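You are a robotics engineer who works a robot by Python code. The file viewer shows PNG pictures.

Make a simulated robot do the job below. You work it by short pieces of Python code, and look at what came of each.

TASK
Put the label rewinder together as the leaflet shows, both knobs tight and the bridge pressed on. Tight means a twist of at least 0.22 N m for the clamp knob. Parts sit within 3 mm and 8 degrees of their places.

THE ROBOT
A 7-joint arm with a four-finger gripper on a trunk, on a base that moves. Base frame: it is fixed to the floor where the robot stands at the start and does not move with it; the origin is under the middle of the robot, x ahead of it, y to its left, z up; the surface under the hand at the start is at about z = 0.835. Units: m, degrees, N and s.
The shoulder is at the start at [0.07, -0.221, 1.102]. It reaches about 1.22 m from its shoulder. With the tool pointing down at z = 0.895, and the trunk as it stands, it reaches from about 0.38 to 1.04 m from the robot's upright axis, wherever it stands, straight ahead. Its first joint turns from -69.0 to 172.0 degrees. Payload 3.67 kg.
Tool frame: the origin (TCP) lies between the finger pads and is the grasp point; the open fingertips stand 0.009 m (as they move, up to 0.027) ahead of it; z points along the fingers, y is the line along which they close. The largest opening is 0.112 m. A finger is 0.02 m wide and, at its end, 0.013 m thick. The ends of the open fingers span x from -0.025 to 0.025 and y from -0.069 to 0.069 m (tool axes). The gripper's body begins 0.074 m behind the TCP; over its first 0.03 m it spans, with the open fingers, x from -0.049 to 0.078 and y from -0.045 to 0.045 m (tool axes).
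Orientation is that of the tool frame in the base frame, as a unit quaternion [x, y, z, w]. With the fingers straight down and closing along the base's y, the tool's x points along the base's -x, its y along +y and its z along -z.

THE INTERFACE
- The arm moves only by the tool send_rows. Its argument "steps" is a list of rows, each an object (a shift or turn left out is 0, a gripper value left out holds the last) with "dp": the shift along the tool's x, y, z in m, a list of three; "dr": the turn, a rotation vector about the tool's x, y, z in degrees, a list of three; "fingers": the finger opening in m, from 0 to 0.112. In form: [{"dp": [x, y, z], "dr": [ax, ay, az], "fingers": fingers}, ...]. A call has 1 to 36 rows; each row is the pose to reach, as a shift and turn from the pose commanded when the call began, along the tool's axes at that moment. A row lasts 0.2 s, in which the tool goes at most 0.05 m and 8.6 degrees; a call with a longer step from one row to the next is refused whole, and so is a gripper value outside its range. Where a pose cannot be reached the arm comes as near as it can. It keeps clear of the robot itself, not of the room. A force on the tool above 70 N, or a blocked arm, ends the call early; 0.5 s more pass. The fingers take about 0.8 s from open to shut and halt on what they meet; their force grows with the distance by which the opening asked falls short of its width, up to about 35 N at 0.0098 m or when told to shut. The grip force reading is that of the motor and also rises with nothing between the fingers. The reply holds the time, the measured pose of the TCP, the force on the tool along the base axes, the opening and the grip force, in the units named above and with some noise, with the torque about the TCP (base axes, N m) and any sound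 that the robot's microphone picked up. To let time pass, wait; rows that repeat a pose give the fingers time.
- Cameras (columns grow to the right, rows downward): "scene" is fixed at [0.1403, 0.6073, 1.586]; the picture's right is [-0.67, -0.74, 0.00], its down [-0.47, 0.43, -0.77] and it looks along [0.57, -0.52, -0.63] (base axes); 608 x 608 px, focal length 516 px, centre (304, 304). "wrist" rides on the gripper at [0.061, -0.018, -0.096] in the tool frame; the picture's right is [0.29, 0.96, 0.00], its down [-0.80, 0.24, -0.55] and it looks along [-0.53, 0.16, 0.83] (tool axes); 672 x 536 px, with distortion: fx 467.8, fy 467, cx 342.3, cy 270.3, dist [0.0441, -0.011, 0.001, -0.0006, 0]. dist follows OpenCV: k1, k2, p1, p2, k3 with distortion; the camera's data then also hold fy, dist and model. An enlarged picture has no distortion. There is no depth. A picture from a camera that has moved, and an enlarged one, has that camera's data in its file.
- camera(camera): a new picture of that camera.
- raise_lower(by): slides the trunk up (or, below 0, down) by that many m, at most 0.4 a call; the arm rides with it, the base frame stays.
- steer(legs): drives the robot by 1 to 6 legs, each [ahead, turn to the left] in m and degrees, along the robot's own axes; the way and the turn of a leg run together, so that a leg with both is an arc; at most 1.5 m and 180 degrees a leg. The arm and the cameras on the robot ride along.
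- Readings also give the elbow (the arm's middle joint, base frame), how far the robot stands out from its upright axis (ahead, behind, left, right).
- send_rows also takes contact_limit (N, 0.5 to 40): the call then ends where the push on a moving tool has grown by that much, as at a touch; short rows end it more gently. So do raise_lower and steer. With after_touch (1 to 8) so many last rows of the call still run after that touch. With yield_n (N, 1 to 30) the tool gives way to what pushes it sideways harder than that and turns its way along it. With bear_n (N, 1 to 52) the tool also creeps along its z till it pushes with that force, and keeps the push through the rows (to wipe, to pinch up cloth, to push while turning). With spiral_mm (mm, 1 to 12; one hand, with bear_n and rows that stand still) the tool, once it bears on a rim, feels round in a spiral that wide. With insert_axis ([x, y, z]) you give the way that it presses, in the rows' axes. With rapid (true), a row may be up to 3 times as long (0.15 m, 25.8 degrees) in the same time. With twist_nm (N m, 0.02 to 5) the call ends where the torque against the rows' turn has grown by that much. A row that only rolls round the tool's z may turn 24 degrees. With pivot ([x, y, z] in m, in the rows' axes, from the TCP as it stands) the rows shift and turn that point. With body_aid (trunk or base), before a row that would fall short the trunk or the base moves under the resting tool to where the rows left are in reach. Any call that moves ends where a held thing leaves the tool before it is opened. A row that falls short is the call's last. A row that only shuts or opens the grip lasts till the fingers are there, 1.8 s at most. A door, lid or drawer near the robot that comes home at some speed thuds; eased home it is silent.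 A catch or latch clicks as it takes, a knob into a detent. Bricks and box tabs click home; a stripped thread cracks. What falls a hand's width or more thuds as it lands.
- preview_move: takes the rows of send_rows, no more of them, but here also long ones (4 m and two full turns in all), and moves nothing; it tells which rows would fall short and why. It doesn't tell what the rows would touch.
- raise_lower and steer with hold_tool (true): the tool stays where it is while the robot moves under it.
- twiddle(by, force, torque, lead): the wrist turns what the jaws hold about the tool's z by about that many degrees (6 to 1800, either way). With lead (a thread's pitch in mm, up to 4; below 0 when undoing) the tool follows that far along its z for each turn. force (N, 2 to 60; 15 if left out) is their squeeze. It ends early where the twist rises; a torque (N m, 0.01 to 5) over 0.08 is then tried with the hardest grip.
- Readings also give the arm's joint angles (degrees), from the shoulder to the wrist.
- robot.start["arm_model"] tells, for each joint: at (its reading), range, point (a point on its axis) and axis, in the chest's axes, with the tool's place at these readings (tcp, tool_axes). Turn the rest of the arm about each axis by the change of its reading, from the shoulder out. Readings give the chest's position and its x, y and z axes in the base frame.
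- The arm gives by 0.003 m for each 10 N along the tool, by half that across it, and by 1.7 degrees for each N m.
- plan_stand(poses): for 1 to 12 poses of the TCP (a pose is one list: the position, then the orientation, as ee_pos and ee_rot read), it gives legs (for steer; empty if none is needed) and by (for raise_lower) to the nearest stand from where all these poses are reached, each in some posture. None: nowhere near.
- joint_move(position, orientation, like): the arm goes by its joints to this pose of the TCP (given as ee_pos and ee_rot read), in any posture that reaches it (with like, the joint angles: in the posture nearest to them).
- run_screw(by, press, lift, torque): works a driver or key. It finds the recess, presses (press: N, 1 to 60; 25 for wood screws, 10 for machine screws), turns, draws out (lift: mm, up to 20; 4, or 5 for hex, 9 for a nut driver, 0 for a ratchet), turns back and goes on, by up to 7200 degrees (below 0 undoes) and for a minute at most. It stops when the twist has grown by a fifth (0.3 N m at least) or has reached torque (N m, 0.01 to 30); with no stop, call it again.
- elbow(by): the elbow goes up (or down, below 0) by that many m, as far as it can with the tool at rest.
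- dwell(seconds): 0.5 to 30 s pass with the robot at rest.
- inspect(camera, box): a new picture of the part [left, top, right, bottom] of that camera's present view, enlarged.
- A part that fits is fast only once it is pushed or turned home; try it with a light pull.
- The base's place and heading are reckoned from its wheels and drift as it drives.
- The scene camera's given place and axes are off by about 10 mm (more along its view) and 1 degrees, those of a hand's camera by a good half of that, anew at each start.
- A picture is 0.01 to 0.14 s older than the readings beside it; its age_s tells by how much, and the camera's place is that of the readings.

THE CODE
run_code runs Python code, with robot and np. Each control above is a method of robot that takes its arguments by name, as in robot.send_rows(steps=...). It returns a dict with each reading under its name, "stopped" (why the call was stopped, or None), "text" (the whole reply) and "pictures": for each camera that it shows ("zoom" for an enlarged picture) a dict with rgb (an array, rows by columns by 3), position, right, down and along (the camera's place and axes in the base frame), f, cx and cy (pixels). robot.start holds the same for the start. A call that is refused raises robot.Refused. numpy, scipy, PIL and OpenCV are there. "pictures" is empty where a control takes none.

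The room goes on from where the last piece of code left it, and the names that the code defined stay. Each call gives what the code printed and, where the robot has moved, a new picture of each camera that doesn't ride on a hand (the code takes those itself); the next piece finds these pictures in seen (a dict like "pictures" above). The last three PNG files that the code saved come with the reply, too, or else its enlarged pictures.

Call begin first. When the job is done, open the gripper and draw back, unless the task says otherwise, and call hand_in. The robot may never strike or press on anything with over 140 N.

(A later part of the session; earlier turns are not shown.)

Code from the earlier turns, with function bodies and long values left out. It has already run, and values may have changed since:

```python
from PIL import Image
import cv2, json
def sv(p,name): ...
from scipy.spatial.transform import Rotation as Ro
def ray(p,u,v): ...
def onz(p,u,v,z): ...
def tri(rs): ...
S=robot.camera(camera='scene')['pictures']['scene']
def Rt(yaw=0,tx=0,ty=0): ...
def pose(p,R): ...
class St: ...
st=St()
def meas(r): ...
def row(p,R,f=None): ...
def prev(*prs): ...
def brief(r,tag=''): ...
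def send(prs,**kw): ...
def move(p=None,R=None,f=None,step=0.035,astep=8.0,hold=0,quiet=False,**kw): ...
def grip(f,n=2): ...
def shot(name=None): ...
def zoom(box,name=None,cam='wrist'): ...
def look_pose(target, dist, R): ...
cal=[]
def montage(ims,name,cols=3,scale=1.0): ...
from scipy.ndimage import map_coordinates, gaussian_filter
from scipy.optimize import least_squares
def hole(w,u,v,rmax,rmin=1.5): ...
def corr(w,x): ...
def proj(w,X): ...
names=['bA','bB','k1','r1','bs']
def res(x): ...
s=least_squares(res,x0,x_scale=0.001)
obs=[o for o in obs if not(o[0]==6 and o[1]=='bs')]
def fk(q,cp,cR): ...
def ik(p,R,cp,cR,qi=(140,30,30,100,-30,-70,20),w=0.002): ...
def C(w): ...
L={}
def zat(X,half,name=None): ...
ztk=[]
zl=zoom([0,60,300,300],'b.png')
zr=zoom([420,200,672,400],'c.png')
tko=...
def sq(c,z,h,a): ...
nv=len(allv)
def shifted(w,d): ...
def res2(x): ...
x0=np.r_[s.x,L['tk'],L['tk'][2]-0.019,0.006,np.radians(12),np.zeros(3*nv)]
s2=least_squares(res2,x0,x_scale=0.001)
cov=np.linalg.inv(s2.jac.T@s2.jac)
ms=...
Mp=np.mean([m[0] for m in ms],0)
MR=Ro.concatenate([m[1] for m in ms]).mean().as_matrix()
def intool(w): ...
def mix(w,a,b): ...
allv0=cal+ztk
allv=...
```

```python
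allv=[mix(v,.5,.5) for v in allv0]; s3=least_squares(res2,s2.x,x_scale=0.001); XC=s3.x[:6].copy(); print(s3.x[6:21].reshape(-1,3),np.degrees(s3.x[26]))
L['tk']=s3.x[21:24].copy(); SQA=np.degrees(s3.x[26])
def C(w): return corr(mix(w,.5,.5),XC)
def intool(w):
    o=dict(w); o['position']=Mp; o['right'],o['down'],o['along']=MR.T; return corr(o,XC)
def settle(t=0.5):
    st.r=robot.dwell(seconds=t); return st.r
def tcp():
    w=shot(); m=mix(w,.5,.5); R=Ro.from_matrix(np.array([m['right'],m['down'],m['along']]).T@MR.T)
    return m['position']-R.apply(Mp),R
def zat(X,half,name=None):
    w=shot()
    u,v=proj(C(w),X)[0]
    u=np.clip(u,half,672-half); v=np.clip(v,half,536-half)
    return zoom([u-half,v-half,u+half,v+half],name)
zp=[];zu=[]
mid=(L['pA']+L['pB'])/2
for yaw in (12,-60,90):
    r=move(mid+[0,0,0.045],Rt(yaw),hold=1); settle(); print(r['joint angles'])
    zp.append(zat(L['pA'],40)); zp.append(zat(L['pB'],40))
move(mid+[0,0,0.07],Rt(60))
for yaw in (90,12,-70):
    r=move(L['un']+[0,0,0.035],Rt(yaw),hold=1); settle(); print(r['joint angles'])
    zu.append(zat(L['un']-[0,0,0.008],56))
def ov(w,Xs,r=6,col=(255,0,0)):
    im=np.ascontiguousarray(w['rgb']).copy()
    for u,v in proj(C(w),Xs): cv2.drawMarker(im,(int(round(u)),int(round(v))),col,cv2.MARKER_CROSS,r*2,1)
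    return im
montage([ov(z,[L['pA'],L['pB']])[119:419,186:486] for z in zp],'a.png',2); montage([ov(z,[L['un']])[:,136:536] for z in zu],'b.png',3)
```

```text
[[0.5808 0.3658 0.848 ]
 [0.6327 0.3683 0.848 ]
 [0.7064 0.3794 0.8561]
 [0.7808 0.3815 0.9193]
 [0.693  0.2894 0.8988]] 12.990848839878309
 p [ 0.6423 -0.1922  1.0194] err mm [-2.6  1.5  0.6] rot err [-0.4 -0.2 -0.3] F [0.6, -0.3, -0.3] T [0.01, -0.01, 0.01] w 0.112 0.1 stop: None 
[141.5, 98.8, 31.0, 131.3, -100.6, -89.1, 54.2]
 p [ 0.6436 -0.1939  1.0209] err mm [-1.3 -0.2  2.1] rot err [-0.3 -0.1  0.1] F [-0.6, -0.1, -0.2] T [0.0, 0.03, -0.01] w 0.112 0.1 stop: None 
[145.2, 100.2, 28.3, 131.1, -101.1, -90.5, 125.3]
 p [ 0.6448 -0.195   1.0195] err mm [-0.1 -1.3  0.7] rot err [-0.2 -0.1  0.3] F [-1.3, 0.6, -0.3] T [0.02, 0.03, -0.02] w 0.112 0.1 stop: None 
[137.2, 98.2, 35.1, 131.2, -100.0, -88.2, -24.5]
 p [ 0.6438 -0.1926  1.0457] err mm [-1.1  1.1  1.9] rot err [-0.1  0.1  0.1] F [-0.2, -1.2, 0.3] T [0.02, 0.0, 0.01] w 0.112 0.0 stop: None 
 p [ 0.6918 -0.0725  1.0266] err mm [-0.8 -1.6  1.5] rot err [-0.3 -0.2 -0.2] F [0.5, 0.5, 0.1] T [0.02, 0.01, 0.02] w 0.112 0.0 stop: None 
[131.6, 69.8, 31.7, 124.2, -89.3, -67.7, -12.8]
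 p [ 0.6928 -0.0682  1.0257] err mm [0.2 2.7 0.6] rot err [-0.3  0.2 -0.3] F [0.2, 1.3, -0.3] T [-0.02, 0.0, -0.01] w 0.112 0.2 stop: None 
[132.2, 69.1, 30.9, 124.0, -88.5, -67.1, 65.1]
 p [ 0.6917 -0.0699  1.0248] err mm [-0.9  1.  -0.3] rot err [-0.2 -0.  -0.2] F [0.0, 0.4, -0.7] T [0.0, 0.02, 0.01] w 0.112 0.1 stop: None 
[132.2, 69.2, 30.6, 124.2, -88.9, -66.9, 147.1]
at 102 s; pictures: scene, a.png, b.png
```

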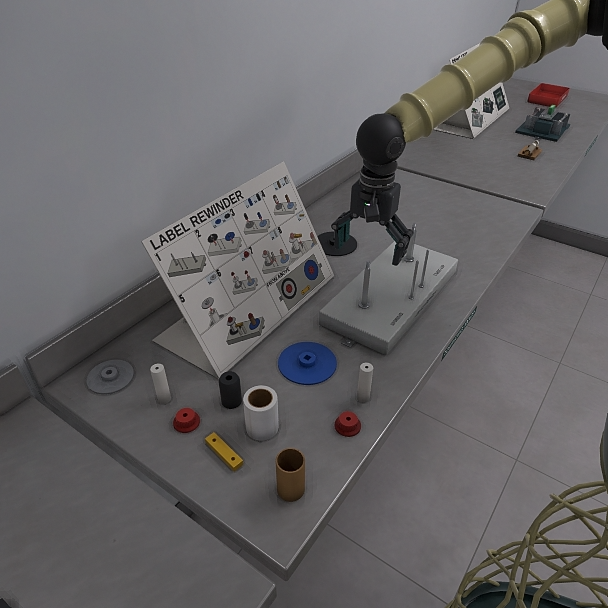

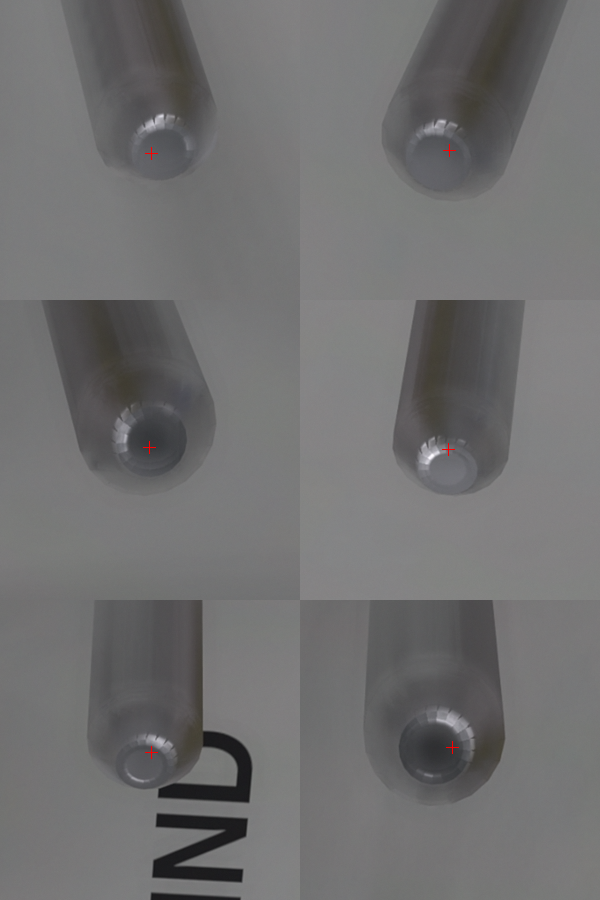

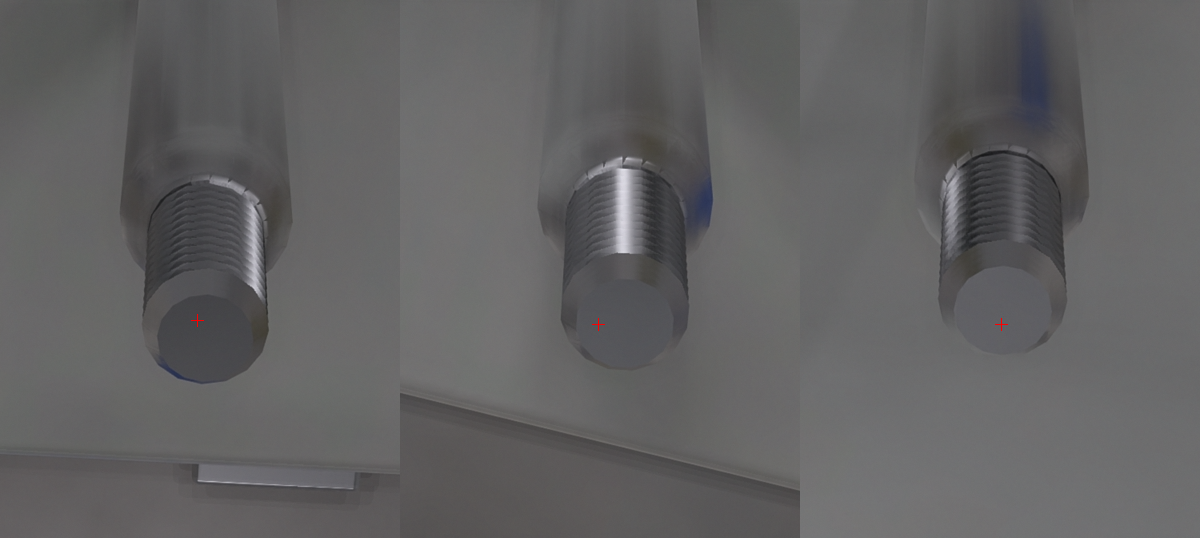

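```python
pp=[(162,153),(138,159),(151,142),(149,168),(146,165),(133,149)]
for n,ix in (('pA',(0,2,4)),('pB',(1,3,5))):
    L[n],e=tri([ray(C(zp[i]),pp[i][0]+186,pp[i][1]+119) for i in ix]); print(n,L[n],np.round(np.array(e)*1000,2))
L['un'],e=tri([ray(C(z),u+136,v) for z,(u,v) in zip(zu,[(205,338),(225,323),(202,310)])]); print(L['un'],np.array(e)*1000)
d=L['pA']-L['pB']; print(np.linalg.norm(d),np.degrees(np.arctan2(d[1],d[0]))); d=L['un']-L['tk']; print(np.linalg.norm(d),np.degrees(np.arctan2(d[1],d[0])))
move(st.p+[0,0,0.05],Rt(0))
move((0.86,-0.27,1.05),Rt(12),f=0.07)
vb=[]
for p,yaw in (((0.93,-0.27,0.98),12),((0.96,-0.29,0.98),60),((0.92,-0.24,0.96),-20)):
    r=move(p,Rt(yaw),hold=1); settle(); print(r['joint angles']); vb.append(shot())
montage(vb,'a.png',2)
```

```text
pA [ 0.6392 -0.1681  0.9745] [0.2  0.16 0.31]
pB [ 0.651  -0.2191  0.9742] [0.28 0.17 0.38]
[ 0.6918 -0.0698  0.9905] [0.176  0.3335 0.2266]
0.05235887518653294 103.01461418250959
0.22039836065872678 102.80469987376036
 p [ 0.6927 -0.0706  1.0754] err mm [0.1 0.3 0.3] rot err [ 0.  -0.1 -0. ] F [-0.2, 0.0, 0.9] T [0.01, -0.02, 0.05] w 0.112 0.1 stop: None 
 p [ 0.8609 -0.2679  1.0544] err mm [0.9 2.1 4.4] rot err [-0.3 -0.  -0.1] F [0.9, -0.2, -0.5] T [0.0, -0.01, 0.0] w 0.0702 0.1 stop: None 
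 p [ 0.9278 -0.2682  0.9819] err mm [-2.2  1.8  1.9] rot err [ 0.  -0.1 -0.1] F [0.0, -0.3, 1.0] T [0.02, -0.01, -0.05] w 0.0702 0.1 stop: None 
[126.3, 71.4, 28.9, 87.9, -77.4, -64.7, 25.4]
 p [ 0.9609 -0.2898  0.9824] err mm [0.9 0.2 2.4] rot err [0.  0.  0.3] F [0.0, 0.7, -0.2] T [-0.02, 0.0, 0.0] w 0.0702 0.1 stop: None 
[120.9, 70.7, 34.0, 81.9, -75.9, -65.7, -27.3]
 p [ 0.9204 -0.2403  0.9608] err mm [ 0.4 -0.3  0.8] rot err [0.  0.  0.1] F [0.3, -0.2, -0.5] T [0.01, 0.05, 0.01] w 0.0702 0.0 stop: None 
[123.1, 68.7, 28.2, 88.6, -76.1, -60.5, 59.5]
at 117 s; pictures: scene, a.png
```

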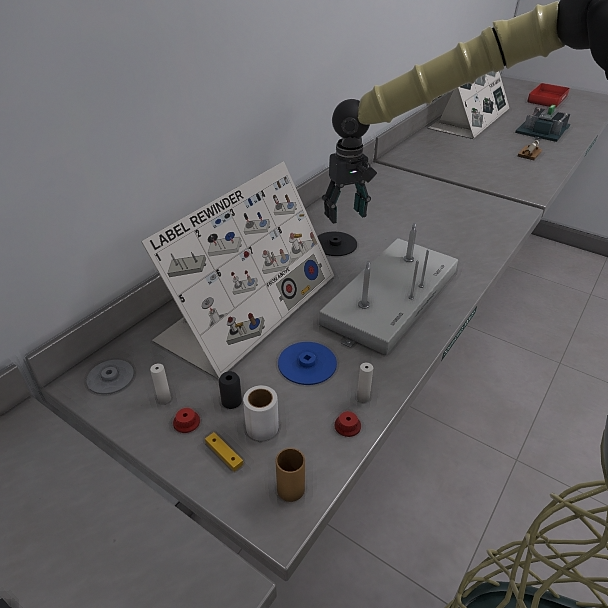

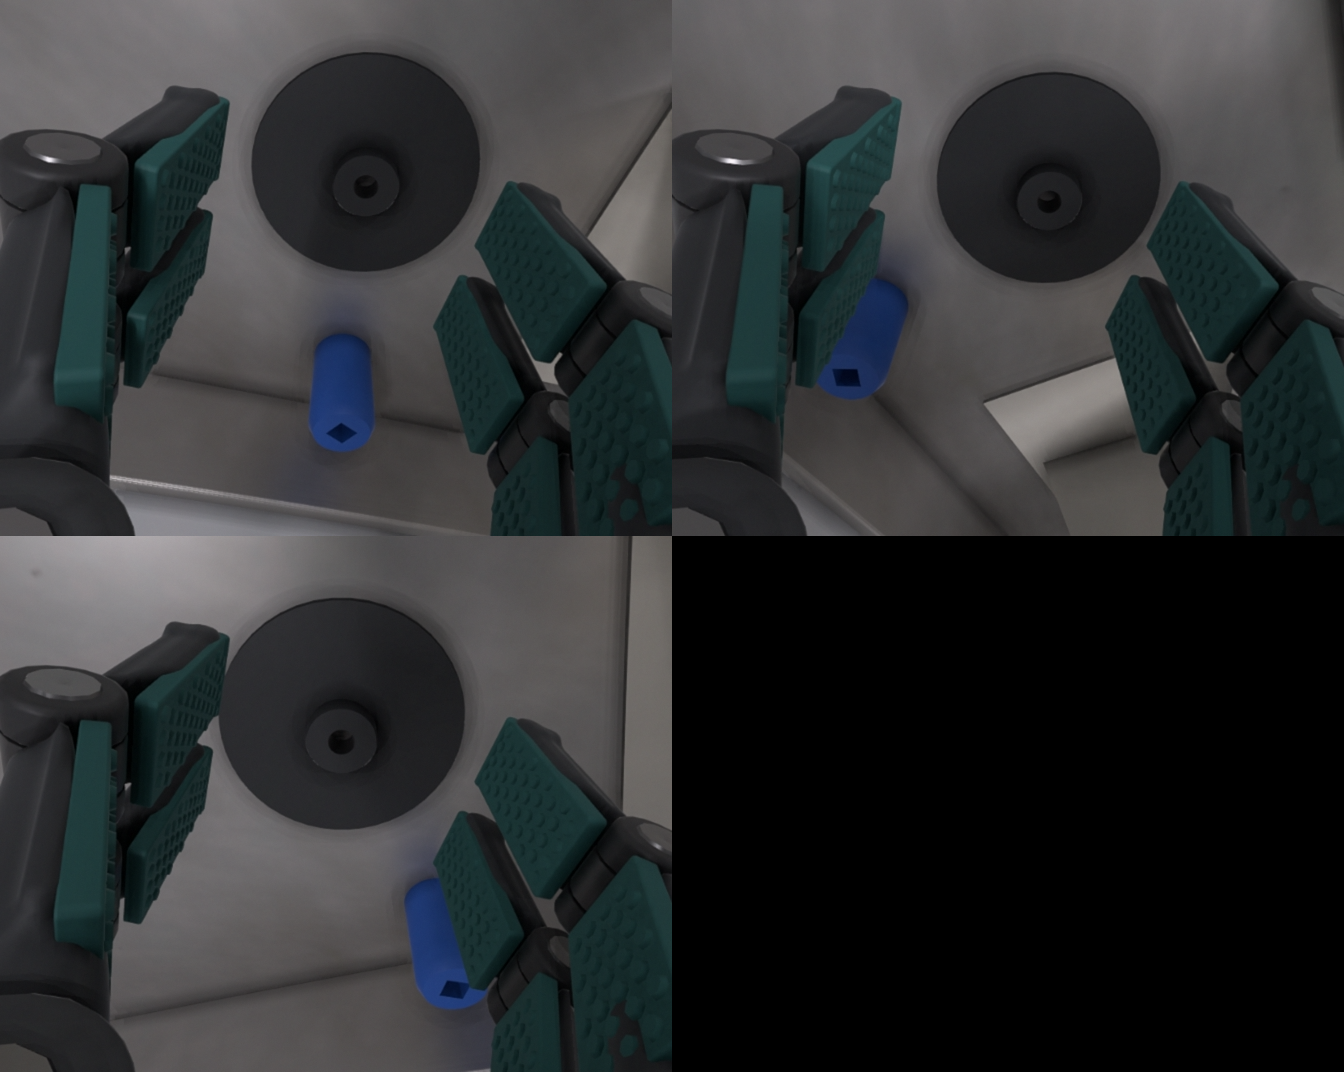

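```python
def circ(c,r,n=72):
    a=np.linspace(0,2*np.pi,n,endpoint=False); return np.stack([c[0]+r*np.cos(a),c[1]+r*np.sin(a),np.full(n,c[2])],1)
def edges(w,cam,X,srch,sig=0.8):
    img=gaussian_filter(w['rgb'].astype(float),(sig,sig,0)); P=proj(cam,X)
    t=np.roll(P,-1,0)-np.roll(P,1,0); nrm=np.stack([t[:,1],-t[:,0]],1); nrm/=np.linalg.norm(nrm,axis=1)[:,None]
    ss=np.arange(-srch,srch+.01,0.25); out=[]
    for k,(p,nn) in enumerate(zip(P,nrm)):
        q=p+ss[:,None]*nn
        if q[:,0].min()<1 or q[:,1].min()<1 or q[:,0].max()>img.shape[1]-2 or q[:,1].max()>img.shape[0]-2: continue
        pr=np.stack([map_coordinates(img[...,c],[q[:,1],q[:,0]],order=1) for c in range(3)],1)
        d=np.linalg.norm(np.gradient(gaussian_filter(pr,(2,0)),axis=0),axis=1)*4; j=np.argmax(d)
        if j<2 or j>len(d)-3 or d[j]<1.5: continue
        lo,hi=max(0,j-6),min(len(d),j+7); ww=np.clip(d[lo:hi]-.6*d[j],0,None)
        out.append((k,*(p+nn*(ww@ss[lo:hi])/ww.sum()),*nn))
    return np.array(out).reshape(-1,5)
def fitcirc(ws,c,r,srch=(6,3,2),fixz=False,fixr=False,camf=None,verbose=True,sig=0.8):
    camf=camf or C; cams=[camf(w) for w in ws]; x=np.r_[c,r].astype(float); free=[0,1]+([] if fixz else [2])+([] if fixr else [3])
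    for sr in srch:
        E=[edges(w,cm,circ(x[:3],x[3]),sr,sig) for w,cm in zip(ws,cams)]
        def f(y):
            z=x.copy(); z[free]=y; X=circ(z[:3],z[3])
            return np.concatenate([((proj(cm,X[e[:,0].astype(int)])-e[:,1:3])*e[:,3:5]).sum(1) for cm,e in zip(cams,E) if len(e)])
        so=least_squares(f,x[free],x_scale=0.001,loss='cauchy',f_scale=0.7); x[free]=so.x
    if verbose: print('circ',x[:3],'dia %.2f'%(x[3]*2000),'n',len(so.fun),'med',np.median(abs(so.fun)).round(2))
    return x
def ovc(w,circs,camf=None,gain=1.0,k=1):
    im=np.clip(w['rgb'].astype(float)*gain,0,255).astype(np.uint8)
    if k!=1: im=cv2.resize(im,None,fx=k,fy=k,interpolation=cv2.INTER_CUBIC)
    im=np.ascontiguousarray(im)
    for x in circs:
        for u,v in proj((camf or C)(w),circ(x[:3],x[3],48)): cv2.circle(im,(int(round((u+.5)*k-.5)),int(round((v+.5)*k-.5))),1,(0,255,0),-1)
    return im
hb,e=tri([ray(C(w),*uv) for w,uv in zip(vb,[(365,186),(378,201),(341,206)])]); print(hb,e)
c1=fitcirc(vb,hb,0.015); c2=fitcirc(vb,hb,0.0052); c3=fitcirc(vb,hb-[0,0,0.014],0.055,srch=(10,4,2))
print(tri([ray(C(w),*uv) for w,uv in zip(vb,[(341,433),(175,377),(454,453)])]))
montage([ovc(w,[c1,c2,c3],gain=1.6) for w in vb],'a.png',2)
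ims=[]
for f in (0.05,0.03,0.016):
    grip(f,3); settle(); ims.append(shot())
montage(ims,'b.png',2)
```

```text
[ 0.9529 -0.2442  0.8533] [0.0003698052778798238, 0.0007239072997361957, 0.000719888869474861]
circ [ 0.9533 -0.2439  0.853 ] dia 32.86 n 216 med 0.38
circ [ 0.9534 -0.2439  0.8527] dia 12.32 n 216 med 0.3
circ [ 0.9534 -0.2439  0.8397] dia 119.24 n 216 med 0.29
(array([ 1.0727, -0.1933,  0.9009]), [0.0003394513172163662, 0.00013121432087653383, 0.00022002062333129386])
grip p [ 0.921  -0.2401  0.9611] err mm [ 1.  -0.1  1.1] rot err [0.  0.1 0.2] F [0.6, 0.3, 0.2] T [0.0, -0.01, 0.01] w 0.0498 0.0 stop: None 
grip p [ 0.9208 -0.24    0.9607] err mm [0.8 0.  0.7] rot err [-0.1  0.   0.1] F [-0.9, -0.1, 0.1] T [-0.02, -0.03, 0.0] w 0.0301 0.0 stop: None 
grip p [ 0.9207 -0.24    0.9608] err mm [0.7 0.  0.8] rot err [0.  0.  0.1] F [0.0, 0.7, 0.0] T [0.0, -0.03, -0.02] w 0.0159 0.1 stop: None
at 122 s; pictures: scene, a.png, b.png
```

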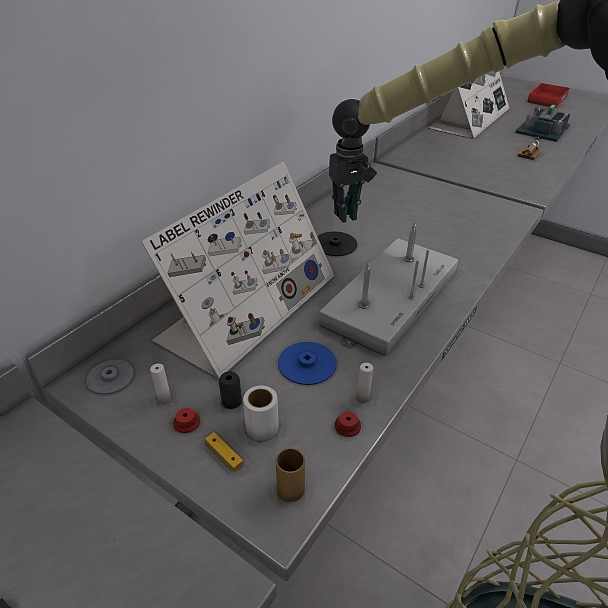

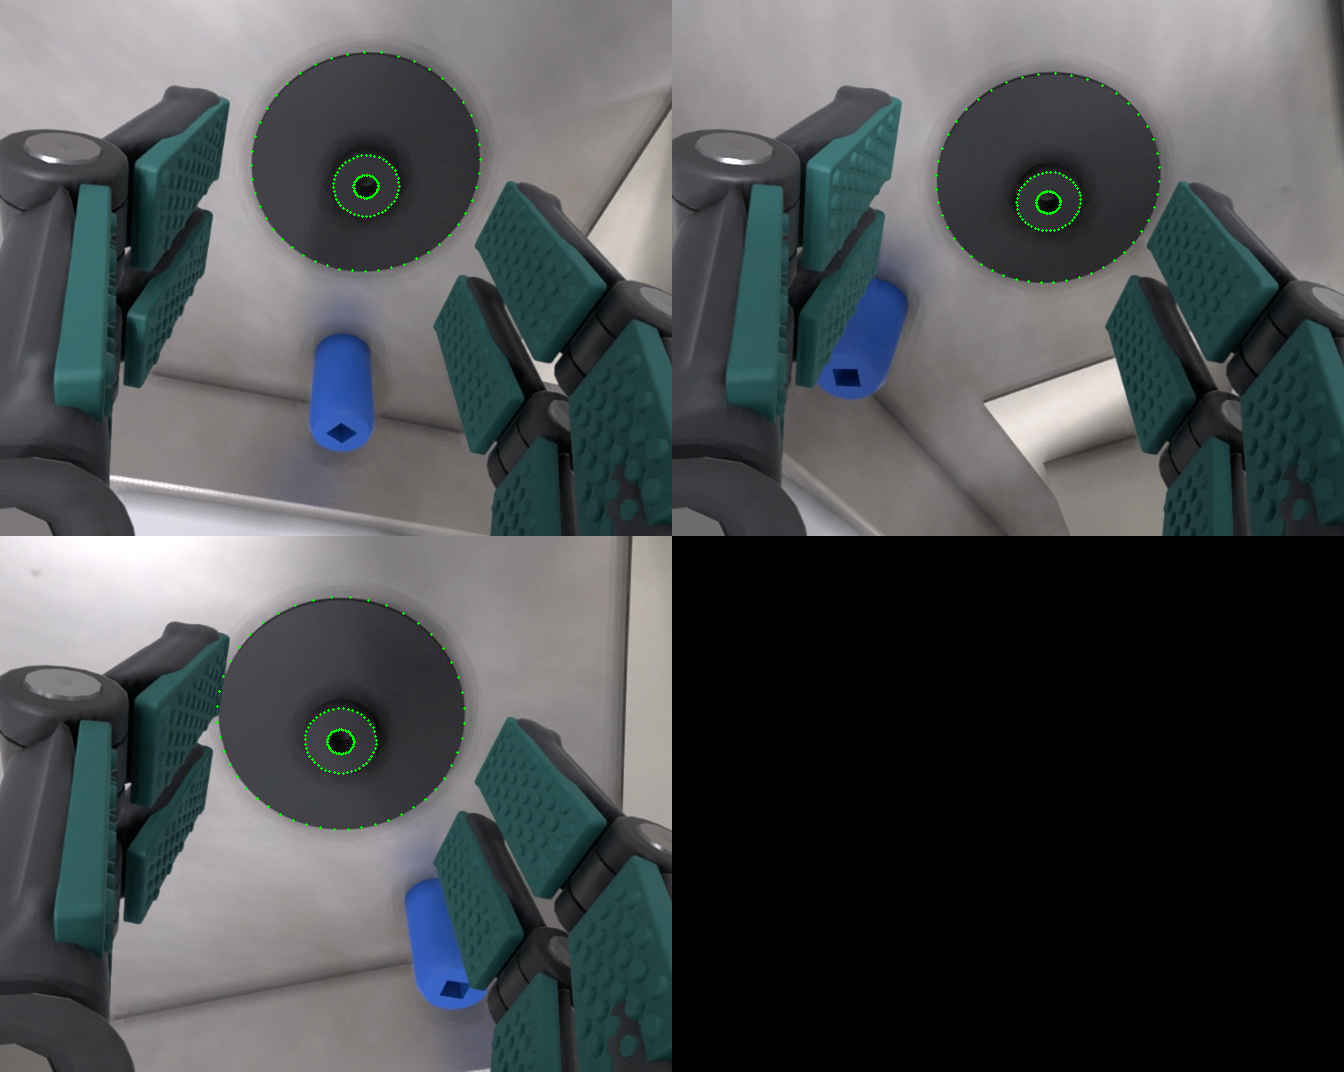

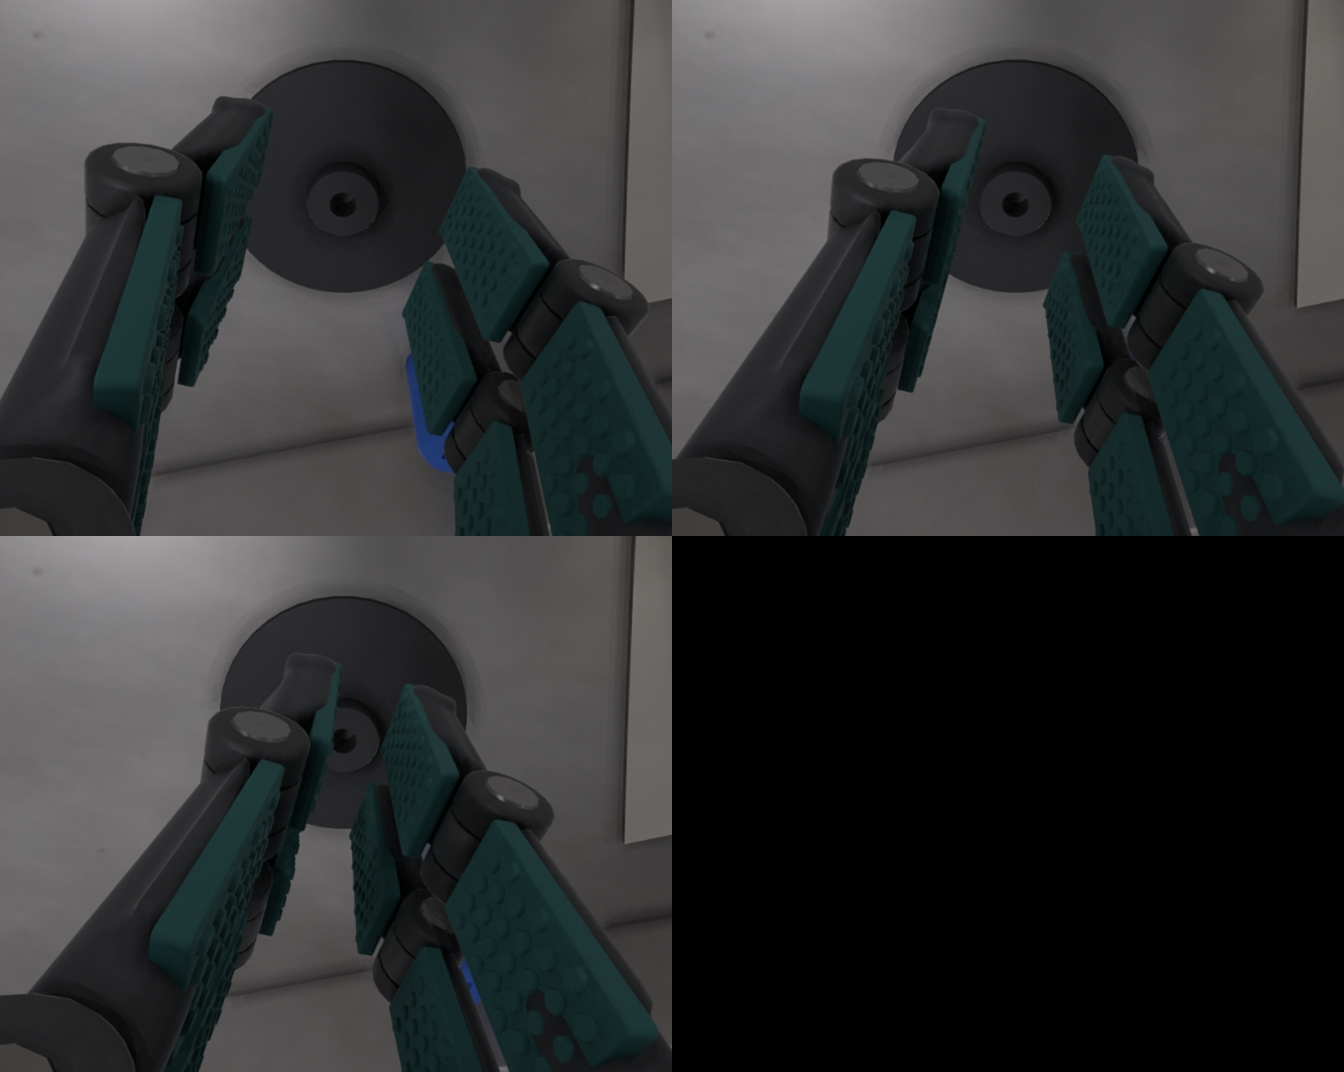

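```python
ct=intool(vb[0])
for wd,a,b in ((0.112,(108,87),(609,227)),(0.07,(229,99),(509,181)),(0.05,(272,110),(470,167)),(0.03,(314,120),(432,155)),(0.016,(342,128),(405,148))):
    o=[]
    for uv in (a,b):
        p,d=ray(ct,*uv); o.append((p+d*(0.0243-p[0])/d[0])*1000)
    print(wd,np.round(o[0],1),np.round(o[1],1))
def goto(p,R,f=None,tol=0.0004,n=3,**kw):
    # reach p as measured (mixed estimate), correcting the command
    p=np.array(p,float); r=move(p,R,f,hold=1,quiet=True,**kw)
    if r['stopped']: return r
    for i in range(n):
        settle(); pm,Rm=tcp(); e=p-pm; eR=R*Rm.inv()
        if np.linalg.norm(e)<tol and eR.magnitude()<np.radians(0.25): break
        r=move(st.p+e*0.8,Ro.from_rotvec(eR.as_rotvec()*0.8)*st.R,hold=1,quiet=True)
    else:
        settle(); pm,Rm=tcp(); e=p-pm; eR=R*Rm.inv()
    print('goto',pm,'res mm',np.round(e*1000,2),'deg',np.round(eR.as_rotvec(degrees=True),2),'it',i,'cmd-meas',np.round((st.p-pm)*1000,1))
    return st.r
L['blk']=np.array([0.9534,-0.2439,0.853])
move((0.9534,-0.2439,0.93),Rt(12),f=0.046)
goto((0.9534,-0.2439,0.888),Rt(12))
shot('a.png')
r=move(st.p-[0,0,0.028],step=0.002,contact_limit=3); print(r['text']); print(tcp()[0])
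```

```text
0.112 [ 24.3 -56.8   8.7] [24.3 58.7 10.9]
0.07 [ 24.3 -36.1  24.7] [24.3 36.9 24.8]
0.05 [ 24.3 -26.   26.2] [24.3 26.5 27.2]
0.03 [ 24.3 -15.6  28.3] [24.3 16.1 28.1]
0.016 [24.3 -8.3 28.6] [24.3  8.5 27.3]
 p [ 0.9534 -0.243   0.9309] err mm [0.  0.9 0.9] rot err [-0.2  0.1  0.1] F [0.4, -0.3, -0.2] T [0.03, -0.06, 0.0] w 0.0459 0.0 stop: None 
goto [ 0.9542 -0.2437  0.8873] res mm [-0.82 -0.18  0.71] deg [-0.13  0.13 -0.01] it 2 cmd-meas [ 0.3 -0.5 -0.4]
 p [ 0.9534 -0.2439  0.8665] err mm [0. 0. 0.] rot err [0. 0. 0.] F [0.3, 0.7, 0.7] T [0.0, 0.01, -0.01] w 0.0459 0.1 stop: stopped in row 13: the force on the tool changed by as much as was asked; the commanded pose now lies on the row's line, as far along as the tool got 
time: 131.5
ee_pos: [0.9534, -0.2439, 0.8665]
ee_rot: [-0.104, 0.995, 0.001, 0.001]
ft_force: [0.3, 0.7, 0.7]
wrist_torque: [0.0, 0.01, -0.01]
gripper_width: 0.0459
finger_force: 0.1
joint angles: [108.2, 63.1, 32.2, 78.3, -69.9, -51.9, 21.6]
elbow: [0.6105, -0.4285, 1.3718]
joints allow a turn about the tool's z of: [230.0, -190.0]
trunk travel left (down, up): [-0.771, 0.069]
robot x, y, heading: [-0.001, -0.0014, 29.8]
stands out: [0.765, 0.28, 0.3, 0.774]
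chest position: [0.0017, -0.0002, 1.3232]
chest axes: [[0.8693, 0.4943, -0.0003], [-0.4943, 0.8693, 0.0011], [0.0008, -0.0009, 1.0]]
stopped in row 13: the force on the tool changed by as much as was asked; the commanded pose now lies on the row's line, as far along as the tool got
[ 0.9536 -0.2446  0.8659]
at 132 s; pictures: scene, a.png
```

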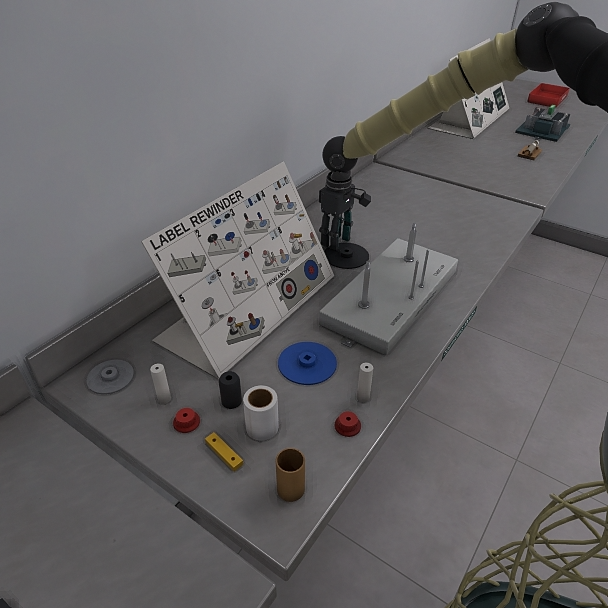

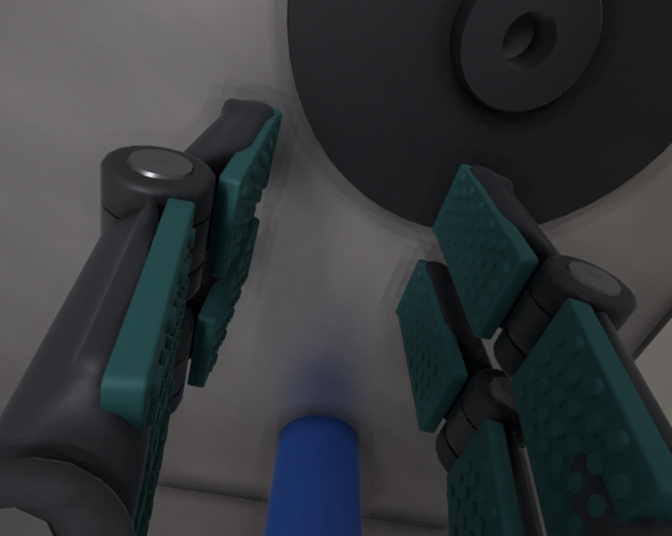

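```python
move(st.p+[0,0,0.07],f=0.046); grip(0.07)
move((0.88,-0.225,0.97),Rt(12),hold=1); settle(); v1=shot('a.png')
S2=robot.camera(camera='scene')['pictures']['scene']
d=np.abs(gaussian_filter(S2['rgb'].astype(float),(1,1,0))-gaussian_filter(S['rgb'].astype(float),(1,1,0))).max(2)
montage([S['rgb'],S2['rgb'],np.repeat(np.clip(d*5,0,255).astype(np.uint8)[...,None],3,2)],'b.png',2)
```

```text
p [ 0.954  -0.241   0.9339] err mm [ 0.6  2.9 -2.6] rot err [-0.1  0.1  0. ] F [-0.3, -0.1, -0.7] T [-0.03, 0.01, -0.01] w 0.0459 0.1 stop: None 
grip p [ 0.9546 -0.2424  0.9341] err mm [ 1.2  1.5 -2.4] rot err [-0.3  0.2  0. ] F [0.4, 0.6, 0.1] T [0.0, -0.02, 0.01] w 0.0699 0.2 stop: None 
 p [ 0.8814 -0.2246  0.9688] err mm [ 1.4  0.4 -1.2] rot err [ 0.  -0.1 -0.1] F [0.0, 0.2, -0.5] T [0.03, -0.01, 0.0] w 0.0699 0.0 stop: None
at 135 s; pictures: scene, a.png, b.png
```

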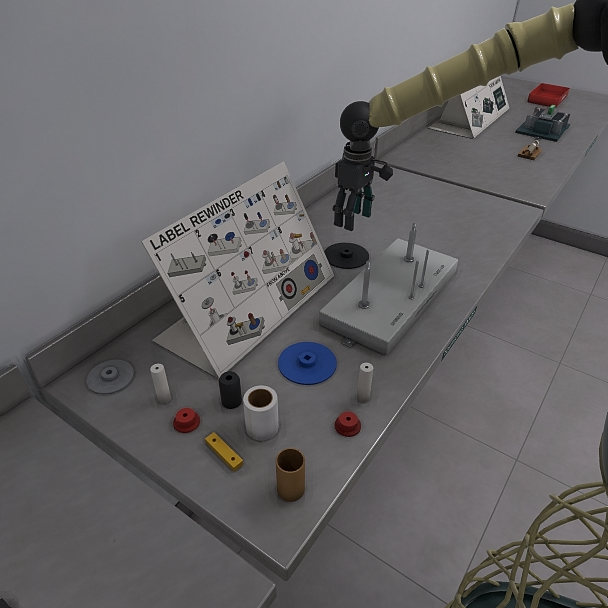

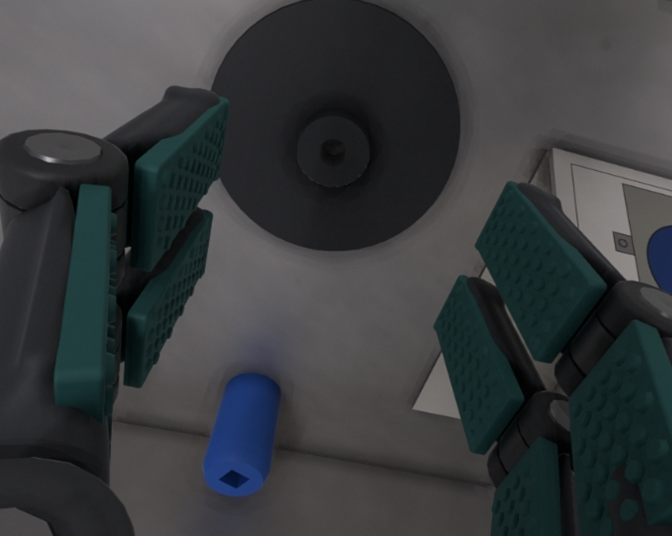

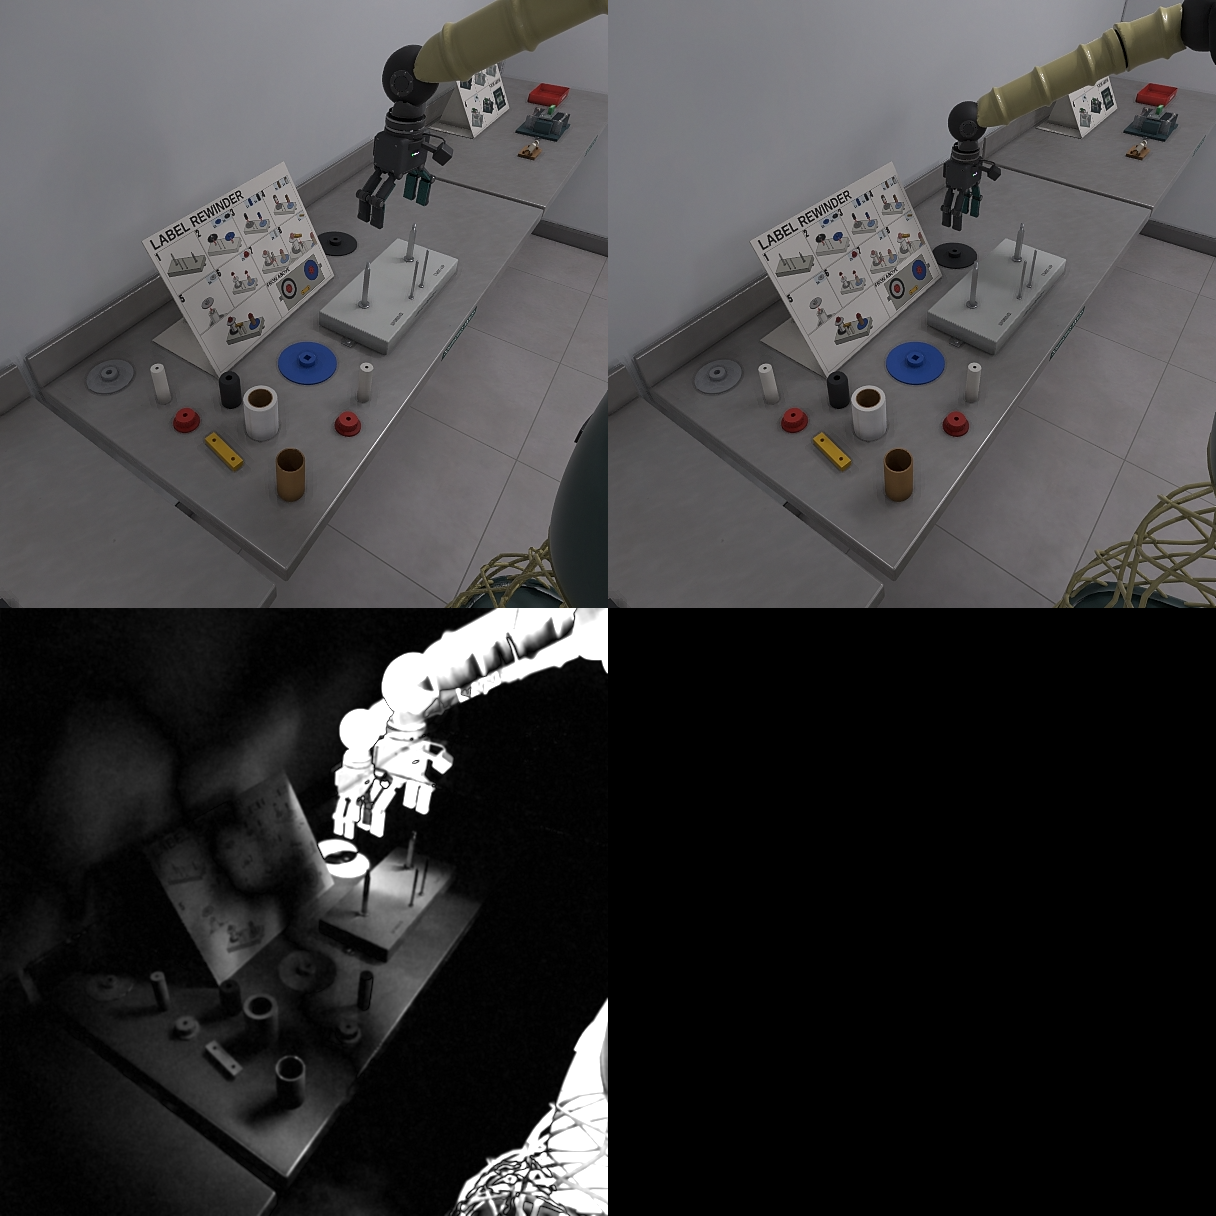

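```python
hb=onz(C(v1),333,151,0.853); c1=fitcirc([v1],hb,0.0164,fixz=True); c3=fitcirc([v1],hb-[0,0,0.0133],0.0596,fixz=True)
L['blk']=c1[:3].copy()
move((*c1[:2],0.93),Rt(12),f=0.046); goto((*c1[:2],0.888),Rt(12))
w=shot(); c=fitcirc([w],c1[:3],0.0164,fixz=True); ch=fitcirc([w],c1[:3],0.0062,fixz=True)
Image.fromarray(ovc(w,[c1,ch],gain=1.6)).save('a.png')
```

```text
circ [ 0.8937 -0.2246  0.853 ] dia 32.94 n 72 med 0.19
circ [ 0.8936 -0.2248  0.8397] dia 119.08 n 65 med 0.1
 p [ 0.8949 -0.2255  0.9281] err mm [ 1.2 -0.9 -1.9] rot err [-0.   0.1 -0.1] F [0.2, -0.1, -0.2] T [0.0, -0.04, 0.01] w 0.0462 0.0 stop: None 
goto [ 0.8937 -0.2236  0.8878] res mm [ 0.   -1.01  0.16] deg [ 0.04 -0.08  0.01] it 2 cmd-meas [-0.7 -0.3  0.9]
circ [ 0.893  -0.2253  0.853 ] dia 32.55 n 70 med 0.42
circ [ 0.8929 -0.2252  0.853 ] dia 12.21 n 64 med 0.41
at 141 s; pictures: scene, a.png
```

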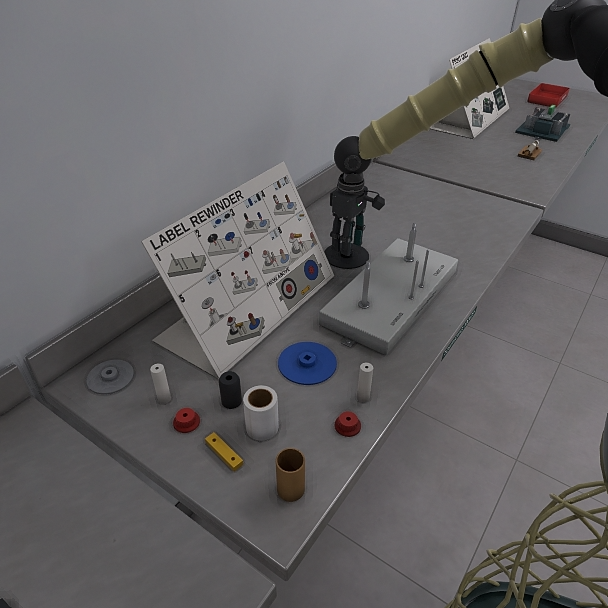

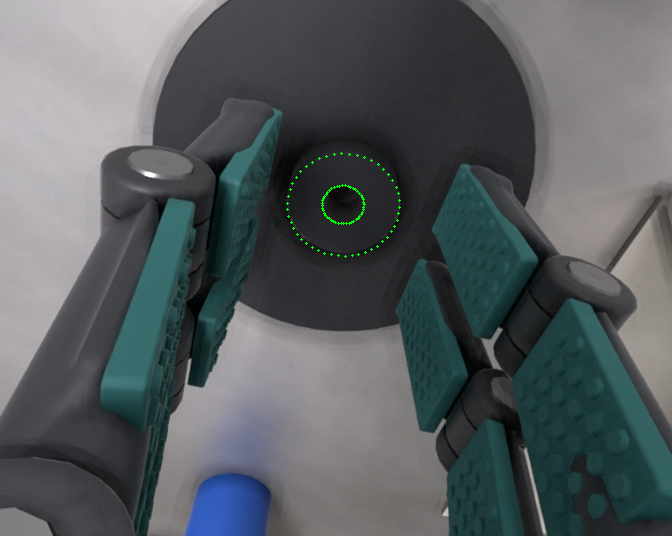

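```python
def rel(w,c,r,**kw):
    # circle c (world) -> fit in tool frame
    m=mix(w,.5,.5); R=Ro.from_matrix(np.array([m['right'],m['down'],m['along']]).T@MR.T); p=m['position']-R.apply(Mp)
    return fitcirc([w],R.inv().apply(np.asarray(c)-p),r,camf=intool,**kw)
ct=rel(w,c[:3],0.0164,fixz=True,fixr=True)
d=st.R.apply([ct[0],ct[1],0])
r=move(st.p+d+[0,0,0.8685-0.8878],step=0.004,contact_limit=4,hold=1)
settle(); w=shot(); print(tcp()[0]); ct=rel(w,c[:3],0.0164,fixr=True)
grip(0.036); grip(0.022,3); settle(); w=shot(); ct=rel(w,c[:3],0.0062,fixz=True)
r=move(st.p+[0,0,0.03],step=0.01,hold=1); settle(); w=shot()
h1=fitcirc([w],ct[:3],0.0062,camf=intool,fixz=True); h2=fitcirc([w],ct[:3]+[0,0,0.0133],0.0596,camf=intool,fixr=True)
Image.fromarray(ovc(w,[h1,h2],camf=intool,gain=1.6)).save('a.png')
```

```text
circ [ 0.001  -0.0014  0.0348] dia 32.80 n 70 med 0.64
 p [ 0.8929 -0.2252  0.8694] err mm [ 0.5  0.3 -0.1] rot err [-0.1  0.3 -0.1] F [0.0, 0.9, -0.3] T [-0.01, 0.02, 0.02] w 0.0462 0.1 stop: None 
[ 0.8932 -0.2262  0.8701]
circ [-0.0008  0.0017  0.0177] dia 32.80 n 72 med 0.24
grip p [ 0.8926 -0.2254  0.8698] err mm [0.2 0.1 0.3] rot err [-0.3 -0.2  0. ] F [0.0, 0.0, -0.7] T [-0.04, -0.01, 0.02] w 0.036 0.1 stop: None 
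grip p [ 0.8925 -0.2252  0.8699] err mm [0.1 0.3 0.4] rot err [-0.4 -0.   0. ] F [-0.3, 0.2, 0.4] T [-0.03, -0.02, 0.02] w 0.0316 29.9 stop: None 
circ [-0.0005 -0.0009  0.017 ] dia 12.49 n 49 med 0.18
 p [ 0.8936 -0.2262  0.8996] err mm [ 1.2 -0.7  0.1] rot err [-0.4  0.1  0. ] F [-0.3, -0.7, -1.1] T [-0.01, 0.01, 0.0] w 0.0316 30.3 stop: None 
circ [-0.0005 -0.0009  0.017 ] dia 12.53 n 70 med 0.12
circ [-0.0012 -0.0005  0.0309] dia 119.20 n 43 med 0.4
at 146 s; pictures: scene, a.png
```

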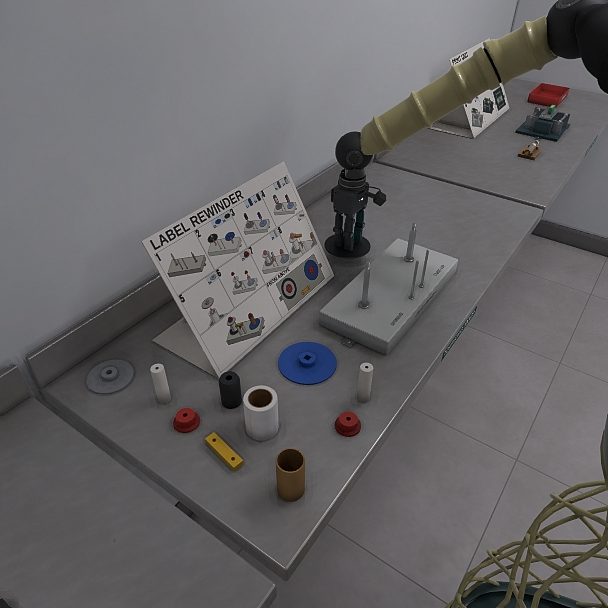

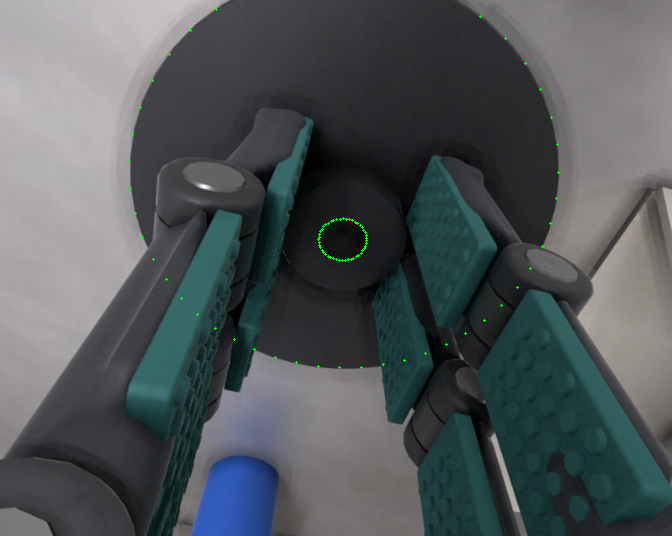

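```python
def goto(p,R,f=None,n=1,**kw):
    p=np.array(p,float); r=move(p,R,f,hold=1,quiet=True,**kw)
    if r['stopped']: return r
    for i in range(n):
        settle(); pm,Rm=tcp(); e=p-pm; eR=R*Rm.inv()
        if np.linalg.norm(e)<0.0006 and eR.magnitude()<np.radians(0.3): break
        r=move(st.p+e*0.75,Ro.from_rotvec(eR.as_rotvec()*0.7)*st.R,hold=1,quiet=True)
    else:
        settle(); pm,Rm=tcp(); e=p-pm; eR=R*Rm.inv()
    # rebase the bookkeeping on the aim
    st.p=p-0.5*e; st.R=Ro.from_rotvec(-0.5*eR.as_rotvec())*R
    print('goto',pm,'res mm',np.round(e*1000,2),'deg',np.round(eR.as_rotvec(degrees=True),2))
    return st.r
def force(t=0.5):
    r=settle(t); return np.array(r['ft_force']),np.array(r['wrist_torque'])
def down(dz,lim=6,step=0.003,F0=None,fix=True):
    keep=st.p.copy(); Rk=st.R
    r=move(st.p-[0,0,dz],step=step,contact_limit=lim,quiet=True)
    stop=r['stopped']
    if stop: st.p[:2]=keep[:2]; st.R=Rk
    F,Tq=force(); F=F-(st.F0 if F0 is None else F0)
    print('down z %.4f'%st.r['ee_pos'][2],st.r['ee_pos'][:2],'F',np.round(F,1),'T',np.round(Tq-st.T0,2),'w',st.r['gripper_width'],'STOP' if stop else '',[l for l in r['text'].split('\n') if 'sound' in l or 'hear' in l])
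    if fix and np.linalg.norm(F[:2])>1.5:
        move(st.p+np.r_[np.clip(F[:2]*0.00013,-0.001,0.001),0],hold=1,quiet=True)
    return stop,F
def tare():
    st.F0,st.T0=force(1.0); print('tare',st.F0,st.T0)
off=np.array([-0.0008,-0.0007,0])
move((st.p[0],st.p[1],1.065),Rt(12)); R=Rt(12)
tgt=np.r_[L['un'][:2],1.065]-R.apply(off)
move(tgt,R); w=shot(); fitcirc([w],h1[:3],0.0062,camf=intool,fixz=True)
goto(np.r_[tgt[:2],1.032],R); tare()
zoom([300,200,440,330],'a.png',cam='scene')
for dz in (0.012,0.01,0.01):
    stop,F=down(dz,lim=5,step=0.002)
    if stop: break
shot('b.png')
```

```text
p [ 0.8956 -0.2269  1.0639] err mm [ 3.2 -1.4 -1.1] rot err [-0.3 -0.3  0.1] F [-0.5, 0.5, -1.2] T [0.02, 0.02, 0.0] w 0.0316 29.5 stop: None 
 p [ 0.6898 -0.07    1.0627] err mm [-1.1 -0.7 -2.3] rot err [-0.1  0.1  0.2] F [-0.1, 0.4, -0.1] T [-0.01, 0.02, 0.0] w 0.0316 29.7 stop: None 
circ [-0.0005 -0.0009  0.017 ] dia 12.68 n 55 med 0.09
goto [ 0.6916 -0.0684  1.0306] res mm [-0.65 -0.94  1.42] deg [-0.02 -0.07 -0.14]
tare [ 0.   1.2 -0.4] [ 0.01  0.04 -0.01]
 p [ 0.6943 -0.0688  1.0255] err mm [0. 0. 0.] rot err [0. 0. 0.] F [-0.8, -0.4, 0.1] T [-0.03, -0.01, 0.0] w 0.0316 29.8 stop: stopped in row 6: the force on the tool changed by as much as was asked; the commanded pose now lies on the row's line, as far along as the tool got 
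down z 1.0255 [0.6943, -0.0689] F [-0.8 -1.9 -0.6] T [ 0.   -0.02  0.01] w 0.0316 STOP []
at 157 s; pictures: scene, a.png, b.png
```

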